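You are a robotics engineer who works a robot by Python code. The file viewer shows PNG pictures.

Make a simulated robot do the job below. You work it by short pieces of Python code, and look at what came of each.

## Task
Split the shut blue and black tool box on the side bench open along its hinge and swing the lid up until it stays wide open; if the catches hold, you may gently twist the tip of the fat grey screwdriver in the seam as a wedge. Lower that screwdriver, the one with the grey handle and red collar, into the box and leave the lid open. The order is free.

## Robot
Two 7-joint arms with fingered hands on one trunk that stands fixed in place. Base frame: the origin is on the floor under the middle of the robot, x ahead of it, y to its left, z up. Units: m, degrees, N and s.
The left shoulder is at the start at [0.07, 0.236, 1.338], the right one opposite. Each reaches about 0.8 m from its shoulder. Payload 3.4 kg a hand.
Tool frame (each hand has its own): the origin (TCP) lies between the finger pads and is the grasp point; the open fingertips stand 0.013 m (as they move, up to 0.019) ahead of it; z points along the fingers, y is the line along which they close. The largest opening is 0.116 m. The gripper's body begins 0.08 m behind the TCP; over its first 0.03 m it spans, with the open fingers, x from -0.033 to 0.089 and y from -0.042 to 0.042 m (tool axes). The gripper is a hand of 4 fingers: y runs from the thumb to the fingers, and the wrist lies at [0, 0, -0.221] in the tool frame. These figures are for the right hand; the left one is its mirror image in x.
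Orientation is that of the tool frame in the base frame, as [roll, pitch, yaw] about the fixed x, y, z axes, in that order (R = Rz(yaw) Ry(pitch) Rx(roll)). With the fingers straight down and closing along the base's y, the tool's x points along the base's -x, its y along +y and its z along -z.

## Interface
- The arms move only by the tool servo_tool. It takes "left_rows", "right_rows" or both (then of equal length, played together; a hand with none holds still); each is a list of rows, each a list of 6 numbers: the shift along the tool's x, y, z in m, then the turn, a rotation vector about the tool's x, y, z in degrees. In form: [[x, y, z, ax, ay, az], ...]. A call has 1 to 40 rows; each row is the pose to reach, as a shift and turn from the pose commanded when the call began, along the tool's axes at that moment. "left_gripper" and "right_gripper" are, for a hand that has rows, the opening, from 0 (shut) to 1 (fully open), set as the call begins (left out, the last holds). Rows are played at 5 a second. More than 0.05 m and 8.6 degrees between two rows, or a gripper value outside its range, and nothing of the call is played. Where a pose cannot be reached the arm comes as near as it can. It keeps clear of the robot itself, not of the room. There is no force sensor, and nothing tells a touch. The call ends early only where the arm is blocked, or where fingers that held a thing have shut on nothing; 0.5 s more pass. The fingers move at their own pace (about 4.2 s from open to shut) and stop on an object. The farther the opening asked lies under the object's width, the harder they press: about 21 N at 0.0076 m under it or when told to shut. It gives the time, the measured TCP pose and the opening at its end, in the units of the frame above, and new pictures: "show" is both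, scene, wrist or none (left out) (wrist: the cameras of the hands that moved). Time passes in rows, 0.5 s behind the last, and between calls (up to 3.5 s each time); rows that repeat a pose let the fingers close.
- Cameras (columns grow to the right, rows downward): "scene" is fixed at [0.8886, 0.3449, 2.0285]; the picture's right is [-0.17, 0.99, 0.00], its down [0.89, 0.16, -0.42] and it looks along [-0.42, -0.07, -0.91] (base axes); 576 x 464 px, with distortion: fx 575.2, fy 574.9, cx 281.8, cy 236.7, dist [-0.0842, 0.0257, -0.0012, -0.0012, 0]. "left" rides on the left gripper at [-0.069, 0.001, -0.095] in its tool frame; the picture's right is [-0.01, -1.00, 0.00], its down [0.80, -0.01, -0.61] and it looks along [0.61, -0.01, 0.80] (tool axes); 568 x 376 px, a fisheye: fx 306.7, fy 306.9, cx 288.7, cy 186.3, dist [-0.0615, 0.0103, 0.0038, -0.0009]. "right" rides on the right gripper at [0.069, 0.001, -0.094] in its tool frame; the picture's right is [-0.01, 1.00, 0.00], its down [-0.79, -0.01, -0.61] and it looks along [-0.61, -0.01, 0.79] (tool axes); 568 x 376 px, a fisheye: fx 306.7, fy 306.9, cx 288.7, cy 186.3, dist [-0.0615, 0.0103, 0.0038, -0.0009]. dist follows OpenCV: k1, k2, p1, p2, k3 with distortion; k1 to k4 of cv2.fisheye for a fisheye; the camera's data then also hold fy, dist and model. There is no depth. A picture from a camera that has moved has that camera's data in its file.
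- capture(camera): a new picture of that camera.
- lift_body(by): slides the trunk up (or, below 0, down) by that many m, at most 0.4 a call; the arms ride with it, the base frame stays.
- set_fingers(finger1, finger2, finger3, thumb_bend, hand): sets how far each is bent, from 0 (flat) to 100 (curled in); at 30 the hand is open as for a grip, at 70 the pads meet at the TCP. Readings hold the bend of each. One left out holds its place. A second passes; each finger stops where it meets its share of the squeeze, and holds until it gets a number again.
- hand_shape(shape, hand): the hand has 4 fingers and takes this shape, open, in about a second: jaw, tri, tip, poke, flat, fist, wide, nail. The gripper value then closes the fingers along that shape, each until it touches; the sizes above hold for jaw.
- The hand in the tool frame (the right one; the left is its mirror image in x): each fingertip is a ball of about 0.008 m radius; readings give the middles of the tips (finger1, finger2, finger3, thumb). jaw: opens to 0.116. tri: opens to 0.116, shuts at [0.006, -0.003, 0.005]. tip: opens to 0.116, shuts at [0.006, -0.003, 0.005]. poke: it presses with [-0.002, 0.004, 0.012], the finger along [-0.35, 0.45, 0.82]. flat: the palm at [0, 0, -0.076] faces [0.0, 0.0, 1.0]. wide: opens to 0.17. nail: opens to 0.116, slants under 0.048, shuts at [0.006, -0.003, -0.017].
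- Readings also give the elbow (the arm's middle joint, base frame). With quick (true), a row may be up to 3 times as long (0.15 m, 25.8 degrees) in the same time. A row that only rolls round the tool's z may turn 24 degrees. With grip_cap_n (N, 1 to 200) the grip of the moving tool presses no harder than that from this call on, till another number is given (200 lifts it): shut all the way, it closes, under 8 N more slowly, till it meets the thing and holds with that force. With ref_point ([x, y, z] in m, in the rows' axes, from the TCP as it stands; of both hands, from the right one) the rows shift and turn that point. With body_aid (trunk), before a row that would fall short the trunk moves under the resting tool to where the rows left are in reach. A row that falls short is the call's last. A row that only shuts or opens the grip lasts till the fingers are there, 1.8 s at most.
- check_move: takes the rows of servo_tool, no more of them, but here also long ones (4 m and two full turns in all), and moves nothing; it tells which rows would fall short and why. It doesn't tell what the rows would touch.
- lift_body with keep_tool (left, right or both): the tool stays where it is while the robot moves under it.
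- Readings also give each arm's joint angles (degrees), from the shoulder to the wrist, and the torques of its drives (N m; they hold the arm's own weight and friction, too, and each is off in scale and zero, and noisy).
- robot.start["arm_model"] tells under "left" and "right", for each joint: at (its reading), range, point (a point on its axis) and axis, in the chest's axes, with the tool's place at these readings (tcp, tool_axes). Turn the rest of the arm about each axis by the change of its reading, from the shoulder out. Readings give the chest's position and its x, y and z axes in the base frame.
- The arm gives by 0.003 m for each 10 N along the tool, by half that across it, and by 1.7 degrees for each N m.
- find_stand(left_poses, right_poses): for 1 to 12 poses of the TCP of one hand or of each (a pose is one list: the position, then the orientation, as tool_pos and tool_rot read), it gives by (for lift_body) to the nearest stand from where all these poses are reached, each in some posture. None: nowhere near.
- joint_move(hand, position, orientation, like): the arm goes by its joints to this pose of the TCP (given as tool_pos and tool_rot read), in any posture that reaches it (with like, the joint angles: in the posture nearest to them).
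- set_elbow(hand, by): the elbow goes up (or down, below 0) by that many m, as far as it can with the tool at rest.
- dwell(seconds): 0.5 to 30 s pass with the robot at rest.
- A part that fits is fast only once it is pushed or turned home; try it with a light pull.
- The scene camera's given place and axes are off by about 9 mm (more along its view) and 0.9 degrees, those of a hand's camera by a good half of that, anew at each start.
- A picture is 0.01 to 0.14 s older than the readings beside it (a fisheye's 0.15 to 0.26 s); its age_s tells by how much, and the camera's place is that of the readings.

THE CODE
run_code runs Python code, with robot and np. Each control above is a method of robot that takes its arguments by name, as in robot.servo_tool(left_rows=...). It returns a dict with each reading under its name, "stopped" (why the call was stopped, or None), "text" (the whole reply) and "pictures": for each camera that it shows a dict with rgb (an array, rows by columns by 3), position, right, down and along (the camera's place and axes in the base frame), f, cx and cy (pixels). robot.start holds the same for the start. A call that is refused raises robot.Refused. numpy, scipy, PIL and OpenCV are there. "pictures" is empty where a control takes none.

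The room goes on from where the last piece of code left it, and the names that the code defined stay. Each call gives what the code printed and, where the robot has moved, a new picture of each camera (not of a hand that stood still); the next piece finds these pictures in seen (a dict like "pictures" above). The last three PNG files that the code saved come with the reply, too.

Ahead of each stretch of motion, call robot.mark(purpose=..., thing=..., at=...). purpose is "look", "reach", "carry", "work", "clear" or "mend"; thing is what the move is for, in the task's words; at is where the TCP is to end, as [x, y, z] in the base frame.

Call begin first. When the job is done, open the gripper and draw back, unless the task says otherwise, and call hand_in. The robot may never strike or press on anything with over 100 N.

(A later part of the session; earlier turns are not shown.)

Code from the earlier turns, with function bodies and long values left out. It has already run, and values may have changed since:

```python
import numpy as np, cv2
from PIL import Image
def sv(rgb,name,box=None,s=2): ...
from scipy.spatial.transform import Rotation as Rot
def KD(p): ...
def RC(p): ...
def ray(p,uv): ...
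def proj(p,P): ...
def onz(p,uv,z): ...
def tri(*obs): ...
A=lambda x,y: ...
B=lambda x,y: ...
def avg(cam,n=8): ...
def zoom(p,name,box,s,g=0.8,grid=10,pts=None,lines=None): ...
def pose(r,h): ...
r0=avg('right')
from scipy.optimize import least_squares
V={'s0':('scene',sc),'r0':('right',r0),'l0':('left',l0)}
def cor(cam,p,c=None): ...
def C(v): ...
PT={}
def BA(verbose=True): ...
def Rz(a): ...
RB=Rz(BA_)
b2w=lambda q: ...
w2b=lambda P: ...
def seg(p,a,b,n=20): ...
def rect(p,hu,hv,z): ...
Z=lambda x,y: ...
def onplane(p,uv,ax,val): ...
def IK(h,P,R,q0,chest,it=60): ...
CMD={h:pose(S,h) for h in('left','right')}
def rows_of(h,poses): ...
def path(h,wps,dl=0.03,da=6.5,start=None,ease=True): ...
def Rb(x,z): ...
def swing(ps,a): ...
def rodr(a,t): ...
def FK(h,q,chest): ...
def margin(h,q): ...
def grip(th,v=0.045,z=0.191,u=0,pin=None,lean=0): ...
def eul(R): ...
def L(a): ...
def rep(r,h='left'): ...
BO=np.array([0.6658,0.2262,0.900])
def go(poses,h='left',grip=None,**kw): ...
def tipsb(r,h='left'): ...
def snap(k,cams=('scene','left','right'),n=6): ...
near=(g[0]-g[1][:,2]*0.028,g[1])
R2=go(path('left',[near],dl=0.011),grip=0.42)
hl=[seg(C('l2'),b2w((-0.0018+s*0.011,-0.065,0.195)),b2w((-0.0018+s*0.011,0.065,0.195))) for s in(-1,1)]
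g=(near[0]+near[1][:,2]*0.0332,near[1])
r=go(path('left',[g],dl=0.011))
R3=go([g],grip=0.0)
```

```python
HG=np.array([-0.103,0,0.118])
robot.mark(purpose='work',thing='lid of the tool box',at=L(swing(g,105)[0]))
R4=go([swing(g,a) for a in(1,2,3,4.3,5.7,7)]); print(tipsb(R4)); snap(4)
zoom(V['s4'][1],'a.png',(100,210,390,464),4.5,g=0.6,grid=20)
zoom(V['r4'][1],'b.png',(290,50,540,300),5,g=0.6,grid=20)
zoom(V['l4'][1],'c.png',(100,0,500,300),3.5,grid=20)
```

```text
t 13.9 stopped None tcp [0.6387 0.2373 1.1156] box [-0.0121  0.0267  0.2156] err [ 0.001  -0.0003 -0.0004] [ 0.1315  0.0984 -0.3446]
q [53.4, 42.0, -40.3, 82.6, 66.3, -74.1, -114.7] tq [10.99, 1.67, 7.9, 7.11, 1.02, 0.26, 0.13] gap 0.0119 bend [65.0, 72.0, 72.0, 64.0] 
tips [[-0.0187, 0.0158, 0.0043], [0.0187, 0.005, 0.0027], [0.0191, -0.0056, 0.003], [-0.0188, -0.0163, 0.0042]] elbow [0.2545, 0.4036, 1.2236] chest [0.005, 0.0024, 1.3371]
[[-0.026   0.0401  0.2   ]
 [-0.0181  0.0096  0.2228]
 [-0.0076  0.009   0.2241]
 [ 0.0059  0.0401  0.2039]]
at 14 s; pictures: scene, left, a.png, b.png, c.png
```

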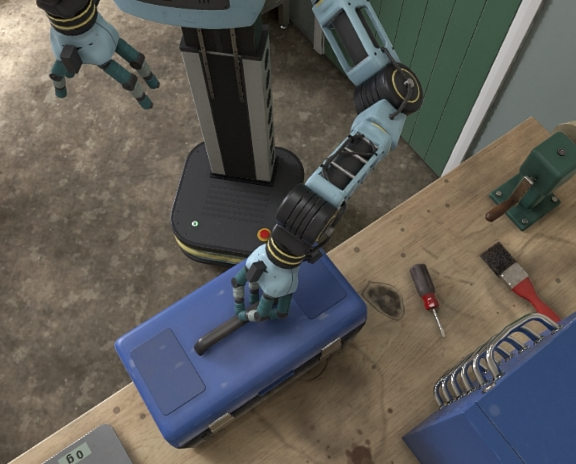

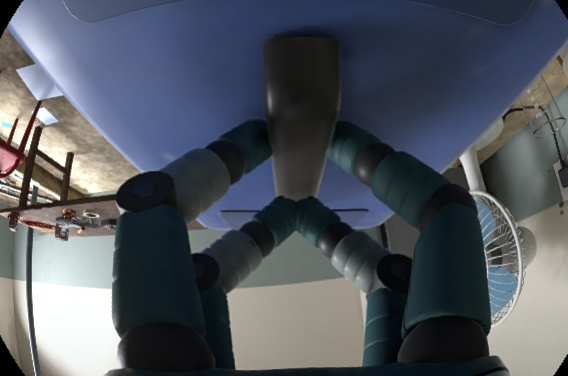

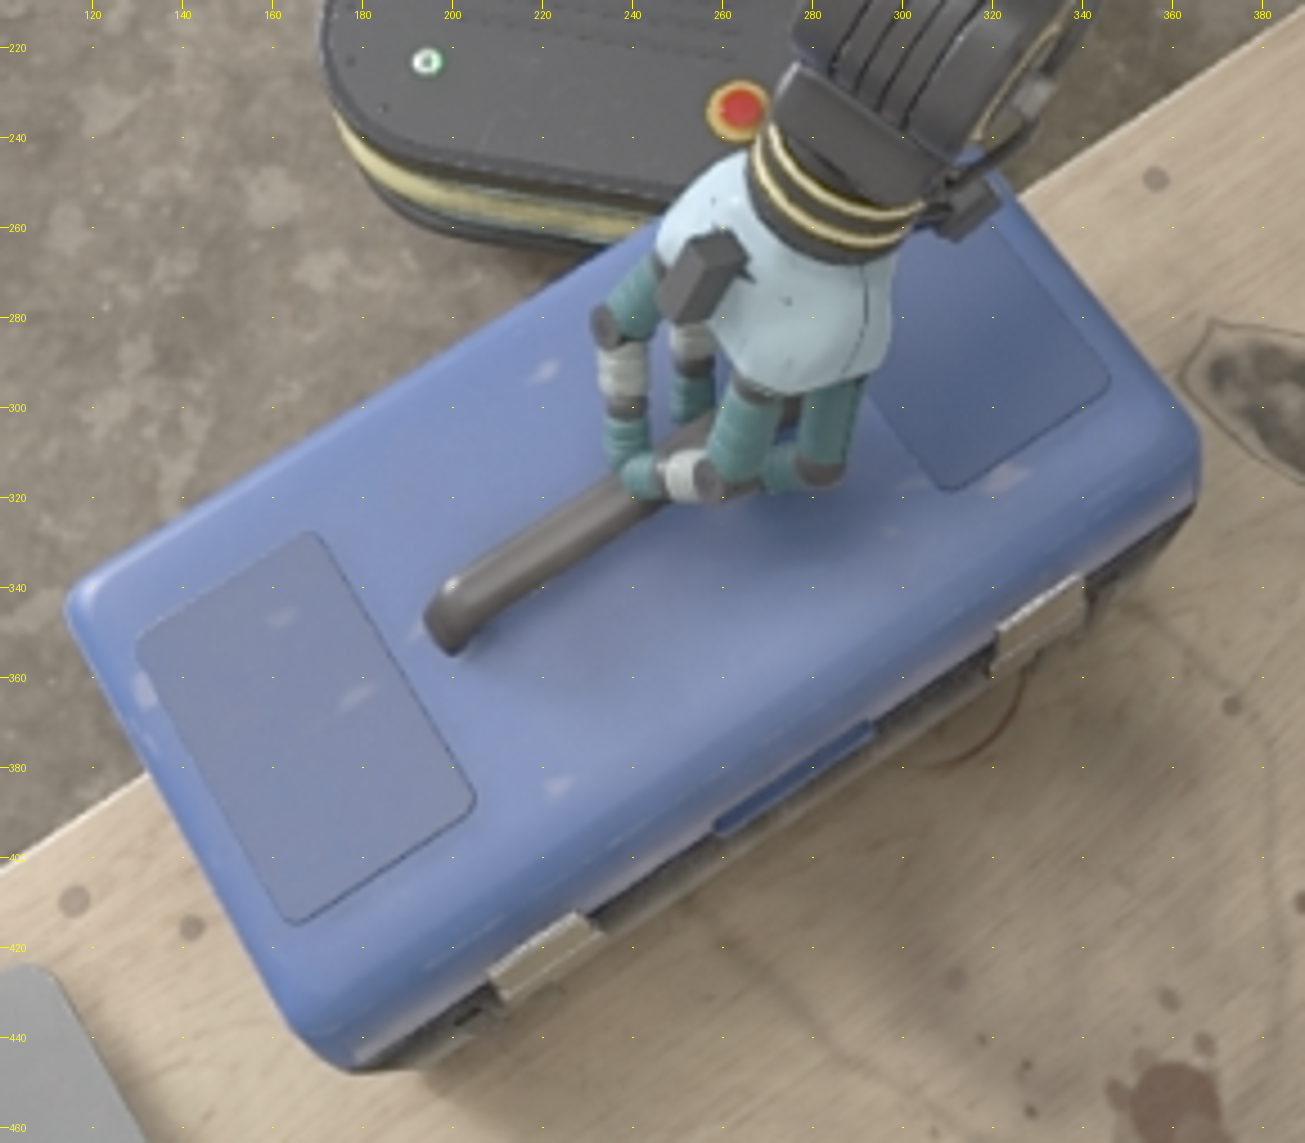

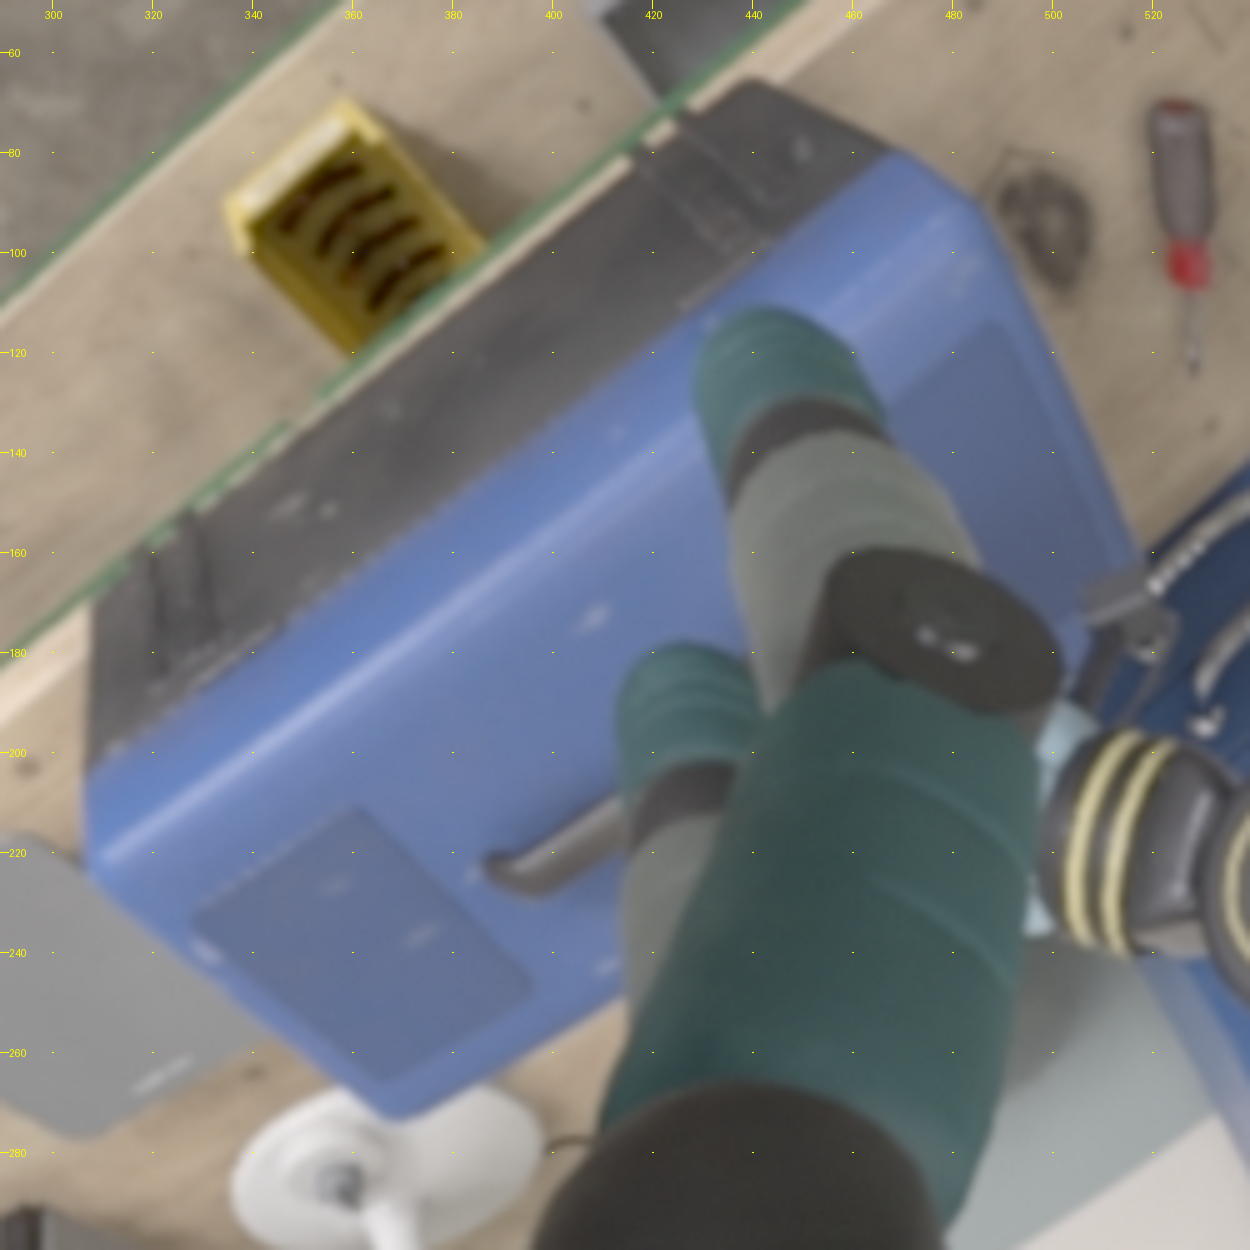

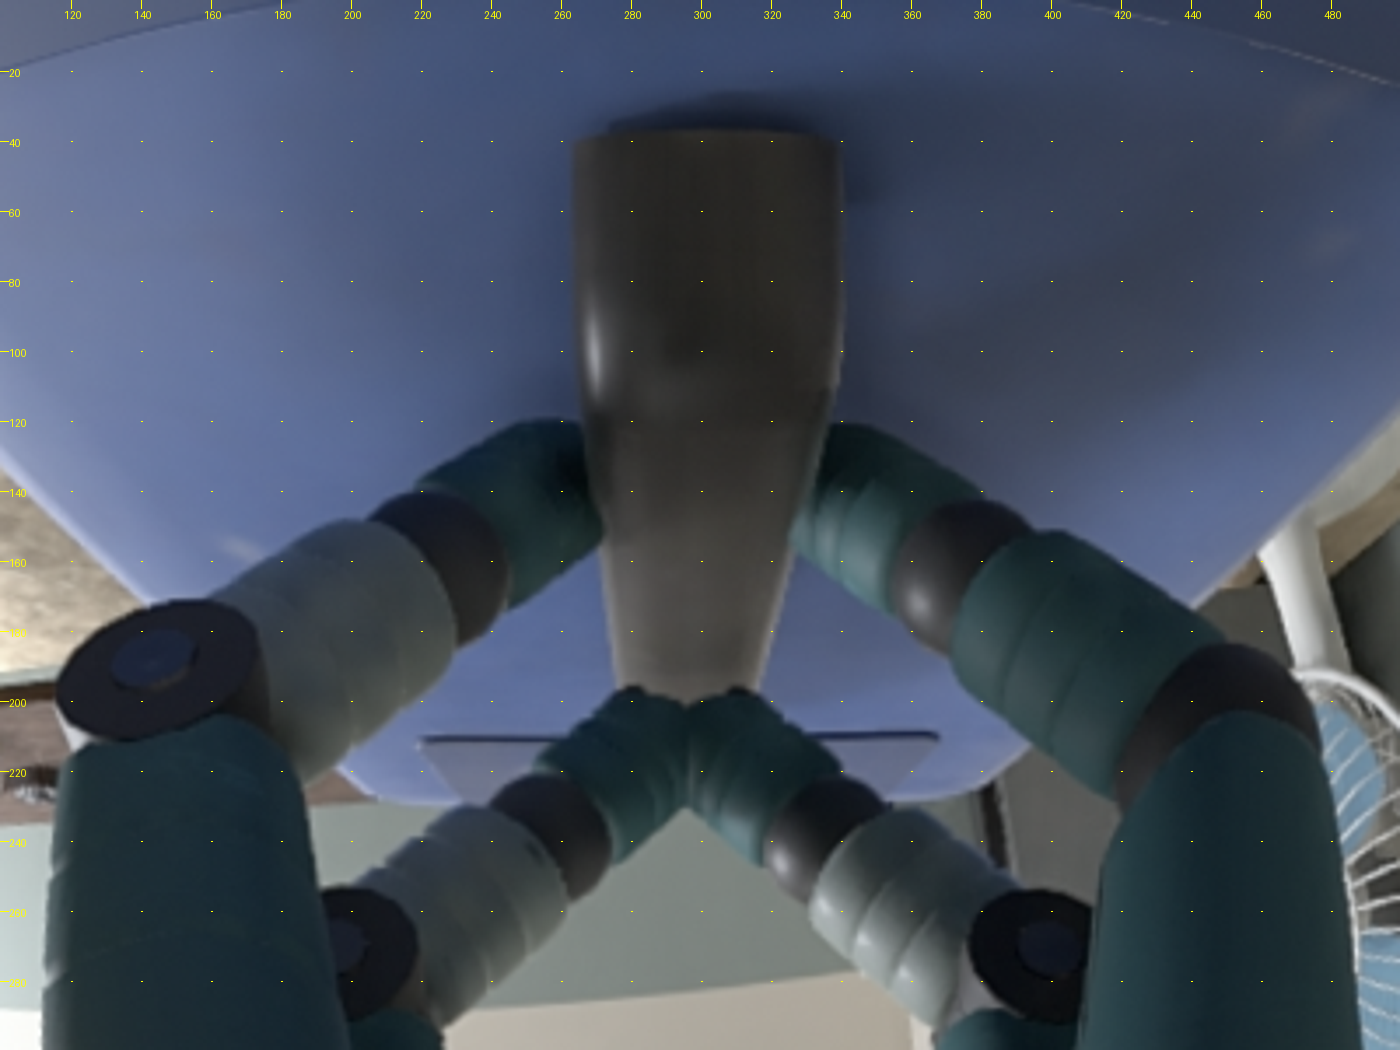

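```python
R5=go([swing(g,a) for a in[8.5,11]+list(np.arange(14,51,3.0))+[52.5,54,55]]); print(tipsb(R5)); snap(5)
def lidlines(p,a,du=0):
    c=[b2w((su*0.1,sv_*0.197,0.118)) for su,sv_ in[(1,1),(1,-1),(-1,-1),(-1,1),(1,1)]]
    c=[swing((x,np.eye(3)),a)[0]+RB[:,0]*du for x in c]
    return [seg(p,c[i],c[i+1]) for i in range(4)]
def lidpts(p,a): return proj(p,[swing((PT[n],np.eye(3)),a)[0] for n in PT if n[0] in 'pw'])
zoom(V['s5'][1],'a.png',(60,180,390,464),4,g=0.6,grid=20,lines=lidlines(C('s5'),55)+rect(C('s5'),.1,.197,.117))
zoom(V['r5'][1],'b.png',(250,50,568,330),4,g=0.6,grid=20,pts=lidpts(C('r5'),55))
zoom(V['l5'][1],'c.png',(100,0,500,300),3.5,grid=20)
```

```text
t 17.8 stopped None tcp [0.564  0.1649 1.1544] box [-0.1161  0.0254  0.2544] err [-0.0004 -0.0015  0.004 ] [-0.1852 -0.1414 -0.2187]
q [45.7, 45.9, -58.7, 125.0, 5.7, -81.3, -89.4] tq [2.77, 1.88, 2.3, 2.45, 1.65, -0.62, 0.2] gap 0.0121 bend [66.0, 72.0, 72.0, 63.0] 
tips [[-0.0187, 0.0139, 0.0043], [0.0187, 0.005, 0.0027], [0.0191, -0.0056, 0.003], [-0.0182, -0.0184, 0.0049]] elbow [0.2281, 0.4169, 1.2034] chest [0.0035, 0.0002, 1.3382]
[[-0.1127  0.0387  0.2351]
 [-0.1255  0.0083  0.2549]
 [-0.1194  0.0078  0.2636]
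 [-0.094   0.0379  0.2614]]
at 18 s; pictures: scene, left, a.png, b.png, c.png
```

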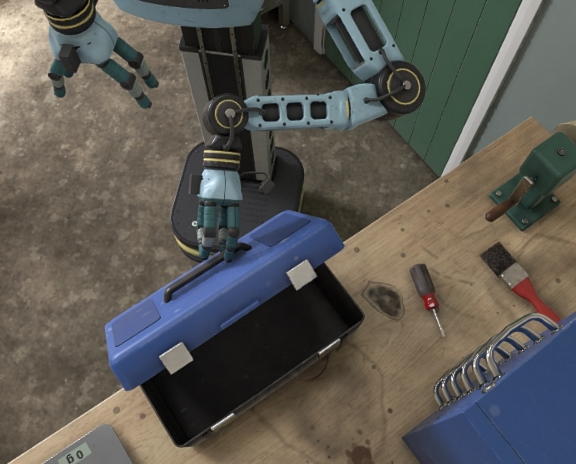

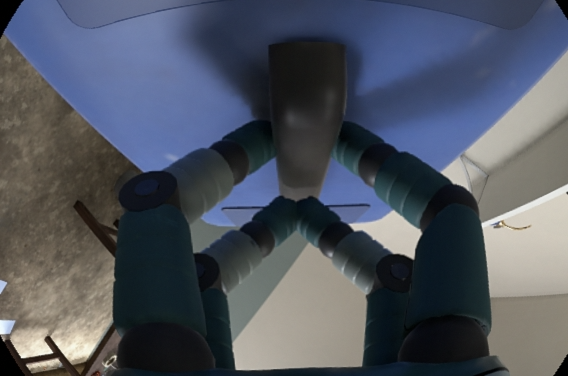

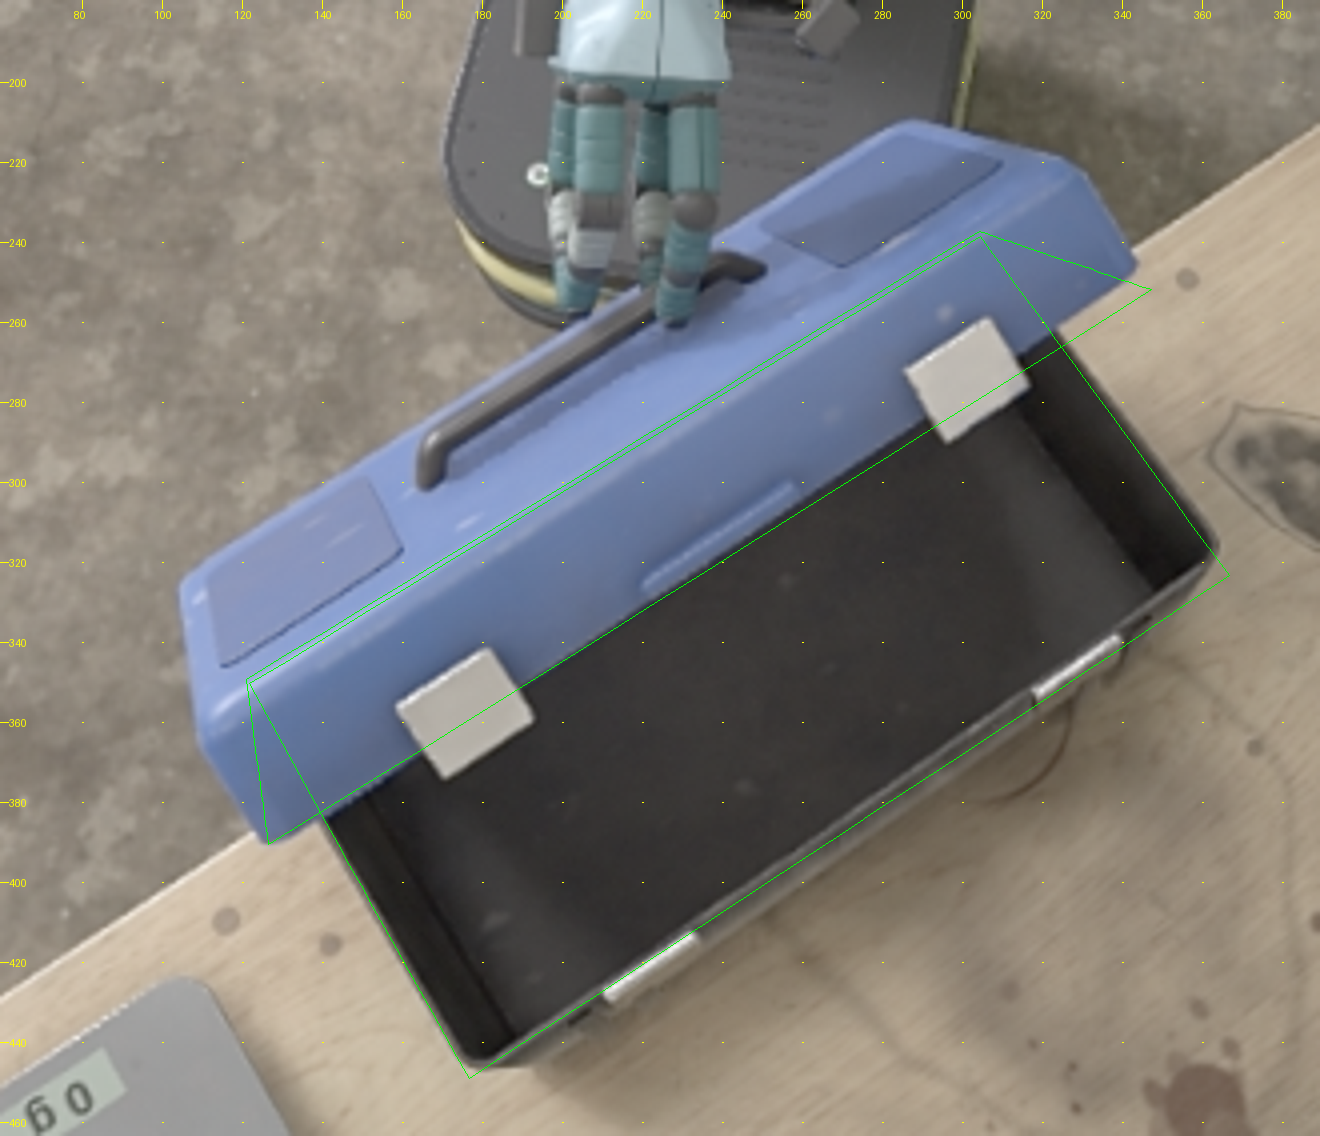

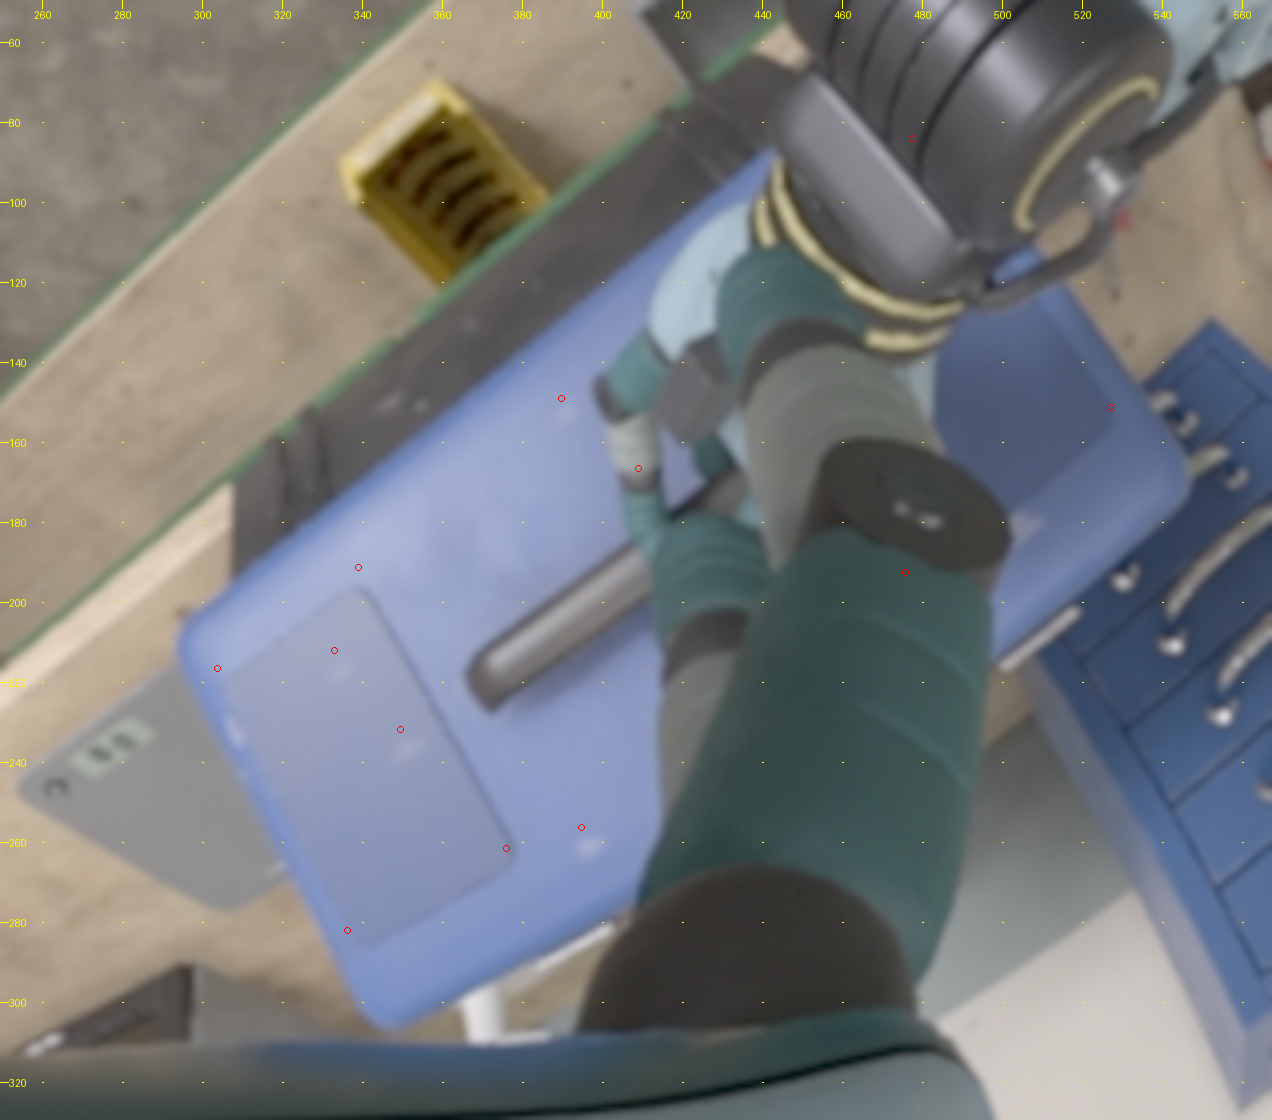

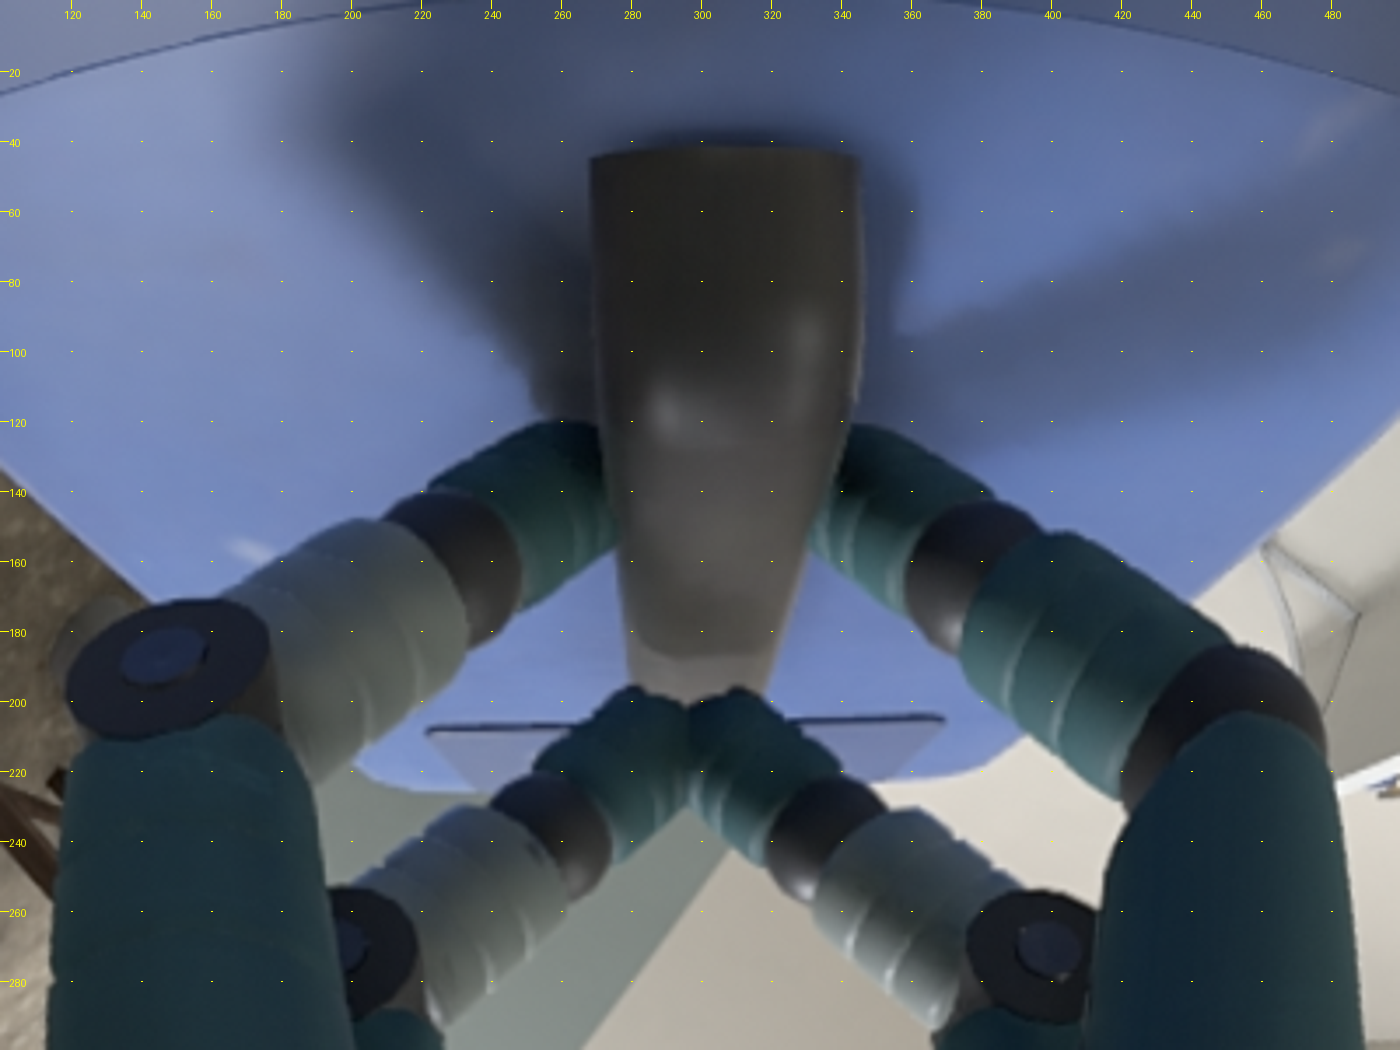

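```python
zoom(V['s5'][1],'a.png',(95,200,375,460),5.5,g=0.6,grid=10)
zoom(V['r5'][1],'b.png',(280,50,560,320),5.5,g=0.6,grid=10)
def gray(v): return (np.asarray(V[v][1]['rgb']).mean(2)/255)**0.55*255
def anag(a,b): return {'rgb':np.dstack([gray(a),gray(b),gray(b)])}
zoom(anag('s4','s5'),'c1.png',(150,290,380,464),5,g=1,grid=10)
zoom(anag('r3','r5'),'c2.png',(270,10,500,230),5,g=1,grid=10)
a,b=Image.open('c1.png'),Image.open('c2.png'); c=Image.new('RGB',(a.width,a.height+b.height)); c.paste(a,(0,0)); c.paste(b,(0,a.height)); 
import os; os.remove('c1.png'); os.remove('c2.png'); c.save('c.png')
for v in('r0','r3','r4','r5'): print(V[v][1]['position'],V[v][1]['along'])
```

```text
[ 0.3414 -0.01    1.4546] [ 0.6067 -0.0052 -0.7949]
[ 0.3423 -0.0094  1.4533] [ 0.6051 -0.006  -0.7961]
[ 0.3427 -0.0089  1.4539] [ 0.6059 -0.0071 -0.7955]
[ 0.3425 -0.0112  1.4546] [ 0.6065 -0.0057 -0.7951]
at 18 s; pictures: a.png, b.png, c.png
```

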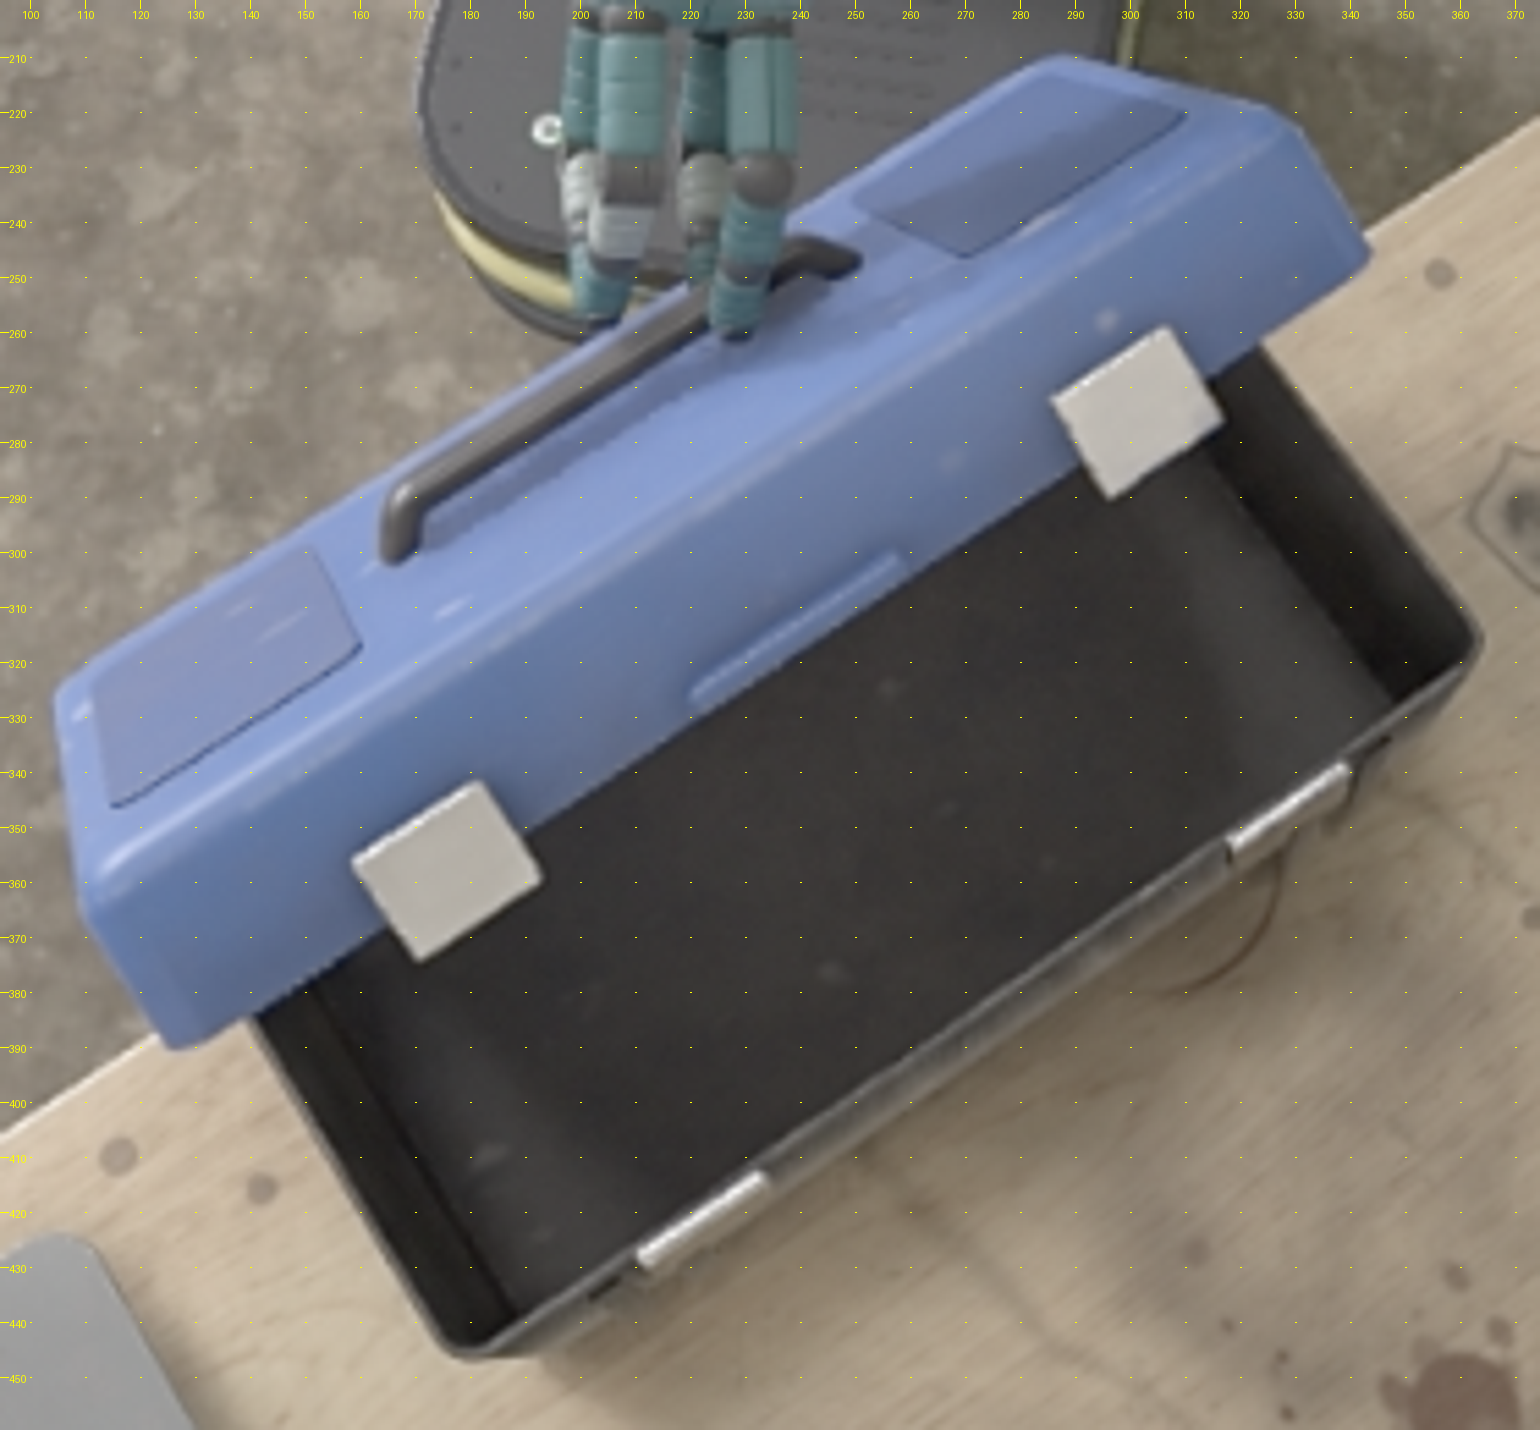

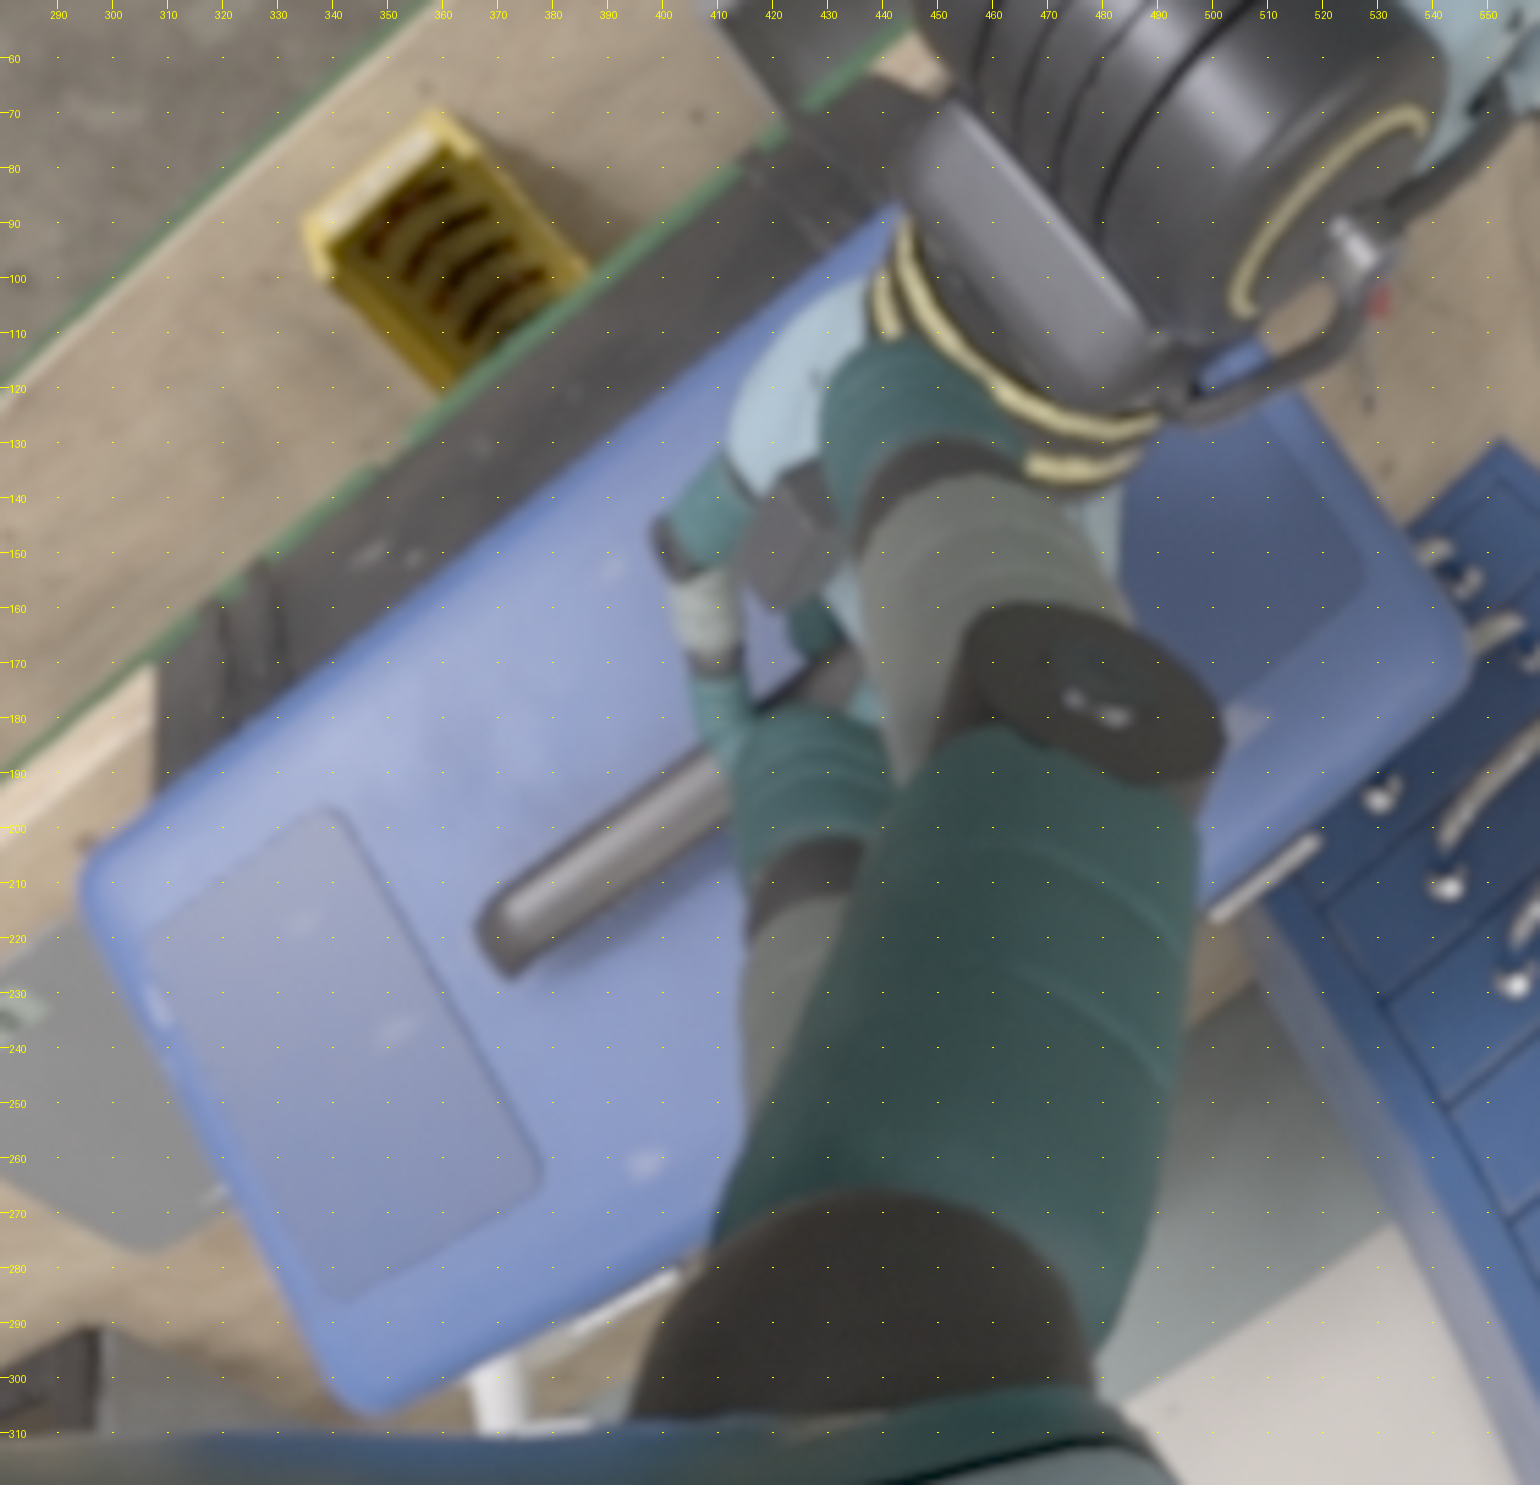

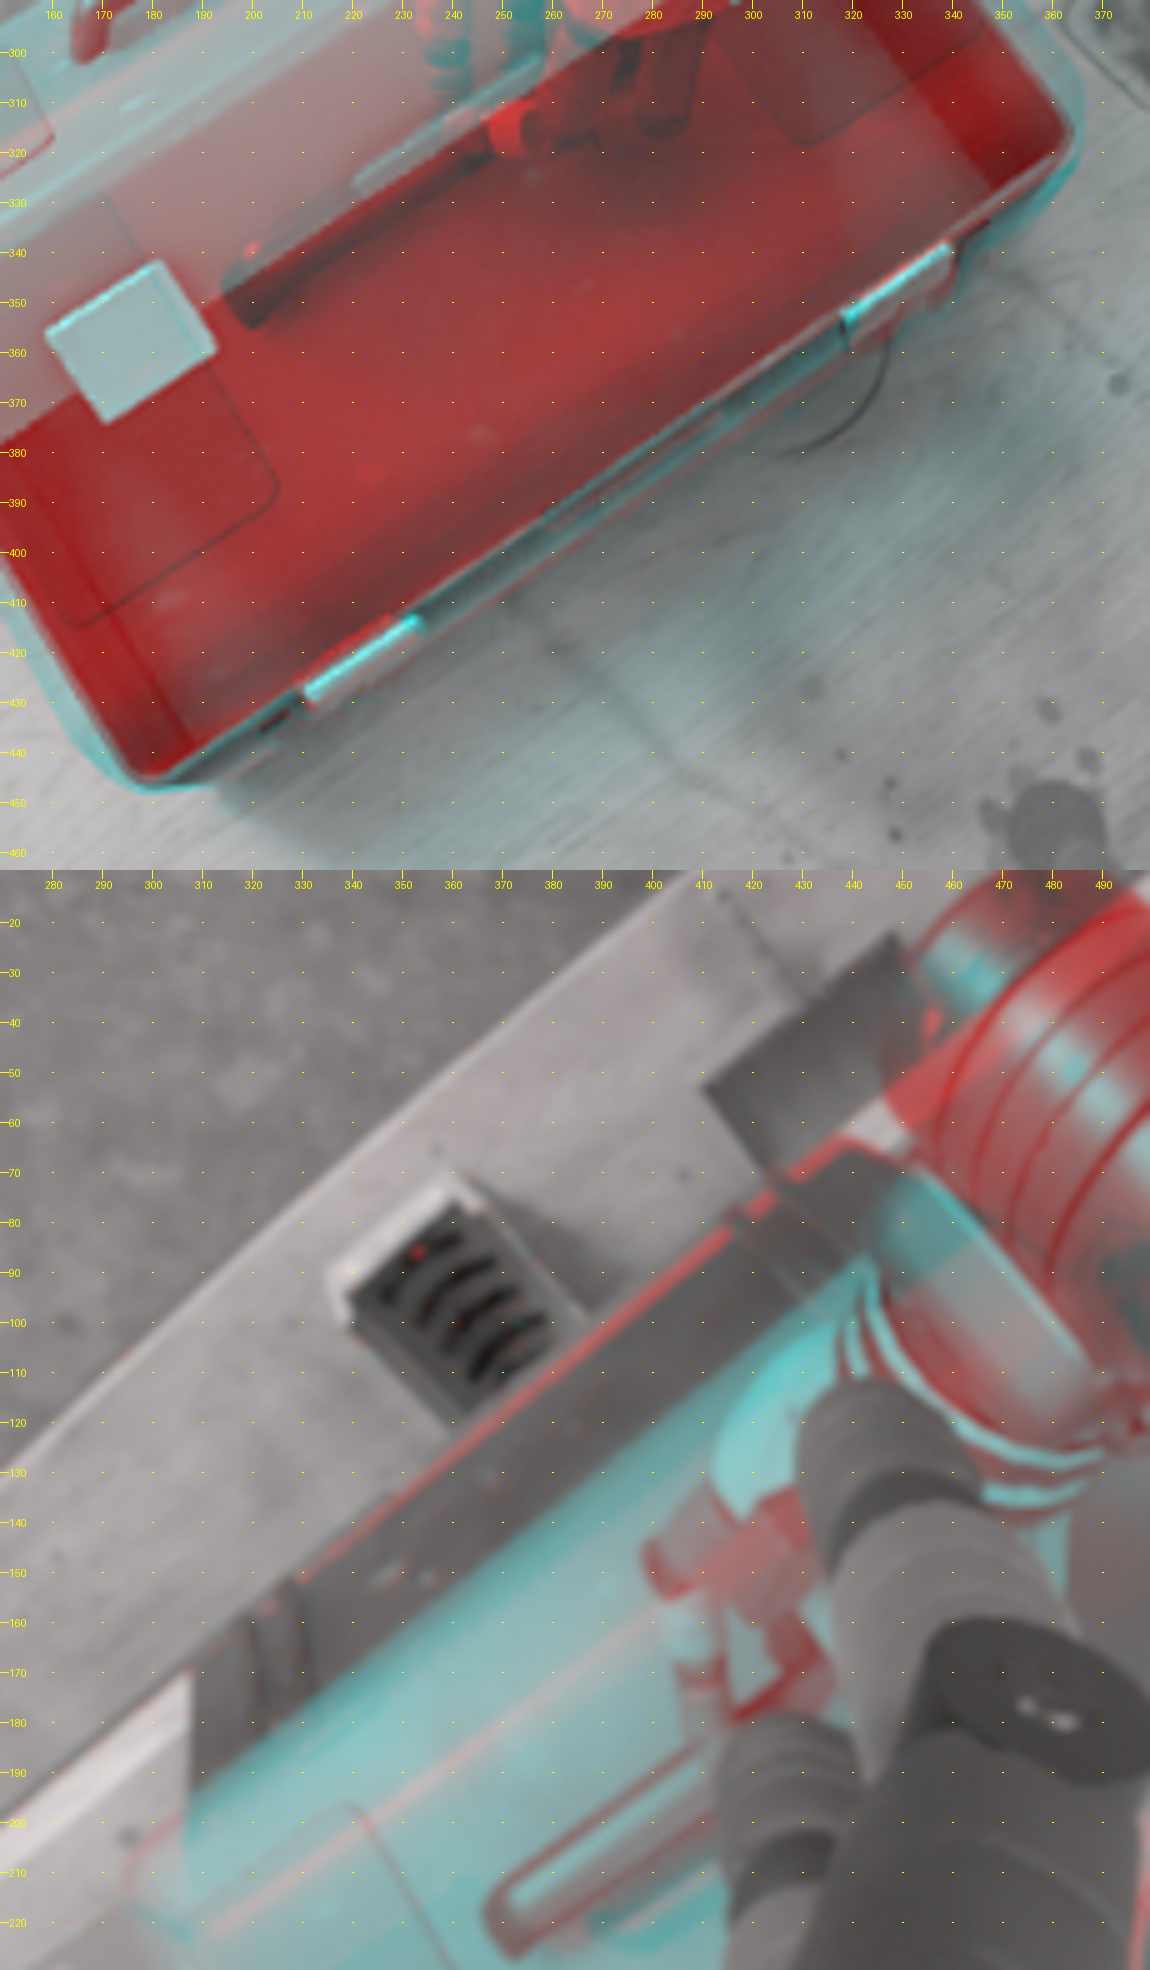

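```python
for v in('r1','r2','r3','r4','r5'):
    for k in('position','right','down','along'): V[v][1][k]=r0[k]
obs5={'s5':{'p1':(150.8,298.8),'p2':(110.5,323),'p3':(114.5,347),'p4':(160.8,317),'p5':(286,212.5),'p6':(310.8,220.3),'w3':(176.7,310),'w5':(145.5,313.5),'w6':(137.5,309.7)},
'r5':{'p1':(340,195.8),'p2':(304.5,220),'p3':(340,287.3),'p4':(379,264.5),'p6':(528,155),'w1':(391,152.8),'w3':(396.8,261),'w5':(351,236.7),'w6':(334.5,217)}}
def fitlid(obs,a0):
    def res(x):
        R=Rot.from_rotvec(x[3:]).as_matrix(); out=[]
        for v,o in obs.items():
            P=b2w(w2b(np.array([PT[n] for n in o]))@R.T+x[:3]); w=np.array([1 if n[0]=='w' else .6 for n in o])[:,None]
            out+=list(((proj(C(v),P)-np.array(list(o.values())))*w).ravel())
        return np.array(out)
    R0=Rot.from_rotvec([0,-np.radians(a0),0]); s=least_squares(res,np.r_[HG-R0.apply(HG),R0.as_rotvec()])
    print('rms',np.sqrt(np.mean(s.fun**2))); return s.x[:3],Rot.from_rotvec(s.x[3:])
t,Rl=fitlid(obs5,55); e=Rl.as_euler('yxz',degrees=True); print(t,e)
for a,b in[((439.5,65),(438,62.7)),((327.5,152.5),(327,151.5)),((380,111),(378.7,109.3))]: print(onplane(C('r0'),a,2,0),onplane(C('r0'),b,2,0))
for du in(-0.003,-0.004,-0.005):
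    Rb_=Rz(e[2]); t2=Rb_.T@(t-np.array([du,0,0])); R2_=Rb_.T@Rl.as_matrix()
    M=(np.eye(3)-R2_)[np.ix_([0,2],[0,2])]; print(du,np.linalg.solve(M,t2[[0,2]]),t2[1])
hp=np.array([-0.002,0.04,0.1915]); print('handle pt now',Rl.apply(hp)+t,'planned',w2b(swing((b2w(hp),np.eye(3)),55)[0]))
for z in(.118,.124): print(z,[onplane(C('s5'),uv,2,z) for uv in[(184,445),(245,405),(305,361.5),(358,323),(324,262),(360,308),(139.5,385),(172,440)]])
print('latch',tri((C('s5'),(306.5,259)),(C('r5'),(518,202))), tri((C('s5'),(158.5,356)),(C('r5'),(383,291.5))))
```

```text
rms 0.5313900889302362
[0.0528 0.003  0.1361] [-53.2219   0.3587   1.2235]
[-0.0955  0.1867  0.    ] [-0.1018  0.1866  0.    ]
[-0.0968 -0.1267  0.    ] [-0.0995 -0.1259  0.    ]
[-0.097   0.0197  0.    ] [-0.102   0.0199  0.    ]
-0.003 [-0.1079  0.1238] 0.0017773464545099852
-0.004 [-0.1074  0.1247] 0.0017559934014007709
-0.005 [-0.1069  0.1257] 0.0017346403482915566
handle pt now [-0.1026  0.039   0.2494] planned [-0.1053  0.04    0.2429]
0.118 [array([ 0.101 , -0.1834,  0.118 ]), array([ 0.101 , -0.0624,  0.118 ]), array([0.0955, 0.0654, 0.118 ]), array([0.0907, 0.184 , 0.118 ]), array([-0.0398,  0.2002,  0.118 ]), array([0.0701, 0.2036, 0.118 ]), array([-0.0284, -0.199 ,  0.118 ]), array([ 0.083 , -0.1964,  0.118 ])]
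0.124 [array([ 0.1019, -0.1827,  0.124 ]), array([ 0.1018, -0.0624,  0.124 ]), array([0.0963, 0.0646, 0.124 ]), array([0.0916, 0.1825, 0.124 ]), array([-0.0381,  0.1986,  0.124 ]), array([0.0711, 0.202 , 0.124 ]), array([-0.0268, -0.1982,  0.124 ]), array([ 0.0839, -0.1956,  0.124 ])]
latch (array([0.5724, 0.3177, 1.2095]), [0.0004, 0.0004]) (array([0.7563, 0.1328, 1.2081]), [0.0013, 0.0013])
at 18 s; pictures: none, as the robot has not moved
```

```python
BO0,RB0=BO.copy(),RB.copy()
gl=(w2b(g[0]),RB.T@g[1]); LP={n:w2b(PT[n]) for n in PT if n[0] in 'pw'}
BO=BO0+RB0@np.array([-0.004,0.001,0]); RB=Rz(43.4+1.1); HG=np.array([-0.1073,0,0.1248])
g=(b2w(gl[0]),RB@gl[1])
def lidP(n,a): return swing((b2w(LP[n]),np.eye(3)),a)[0]
def blend(angs,a0,nb):
    p0,R0=swing(g,a0); dp=CMD['left'][0]-p0; dr=Rot.from_matrix(CMD['left'][1]@R0.T).as_rotvec(); print('offset',dp@RB,np.degrees(dr)@RB)
    out=[]
    for i,a in enumerate(angs):
        w=max(0,1-(i+1)/nb); p,R=swing(g,a); out.append((p+w*dp,Rot.from_rotvec(w*dr).as_matrix()@R))
    return out
R6=go(blend([56,57.5,60]+list(np.arange(63,91,3.0))+[92.5,94,95],55,3)); print(tipsb(R6)); snap(6)
zoom(V['s6'][1],'a.png',(60,150,390,464),4.5,g=0.6,grid=10,lines=rect(C('s6'),.1,.2,.124))
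zoom(V['r6'][1],'b.png',(220,20,568,330),4.5,g=0.6,grid=10,pts=proj(C('r6'),[lidP(n,95) for n in LP]))
zoom(V['l6'][1],'c.png',(100,0,500,300),3.5,grid=20)
```

```text
offset [ 0.0008  0.0011 -0.0064] [-0.  -0.  -1.1]
t 21.4 stopped None tcp [0.5036 0.1034 1.1242] box [-0.1978  0.025   0.2242] err [-0.0021 -0.0019  0.0012] [-0.1332  0.2007  0.1047]
q [41.6, 32.2, -88.7, 114.9, -51.2, -96.0, -88.3] tq [6.79, 0.21, 7.4, 5.16, -1.9, -0.41, 0.05] gap 0.0127 bend [65.0, 72.0, 72.0, 63.0] 
tips [[-0.0195, 0.0157, 0.0032], [0.0187, 0.005, 0.0027], [0.0191, -0.0056, 0.003], [-0.0182, -0.0162, 0.0041]] elbow [0.2352, 0.3586, 1.152] chest [0.0039, 0.0001, 1.3381]
[[-0.1832  0.0396  0.2096]
 [-0.2052  0.0078  0.2186]
 [-0.2061  0.0074  0.2292]
 [-0.1859  0.0381  0.2414]]
at 21 s; pictures: scene, left, a.png, b.png, c.png
```

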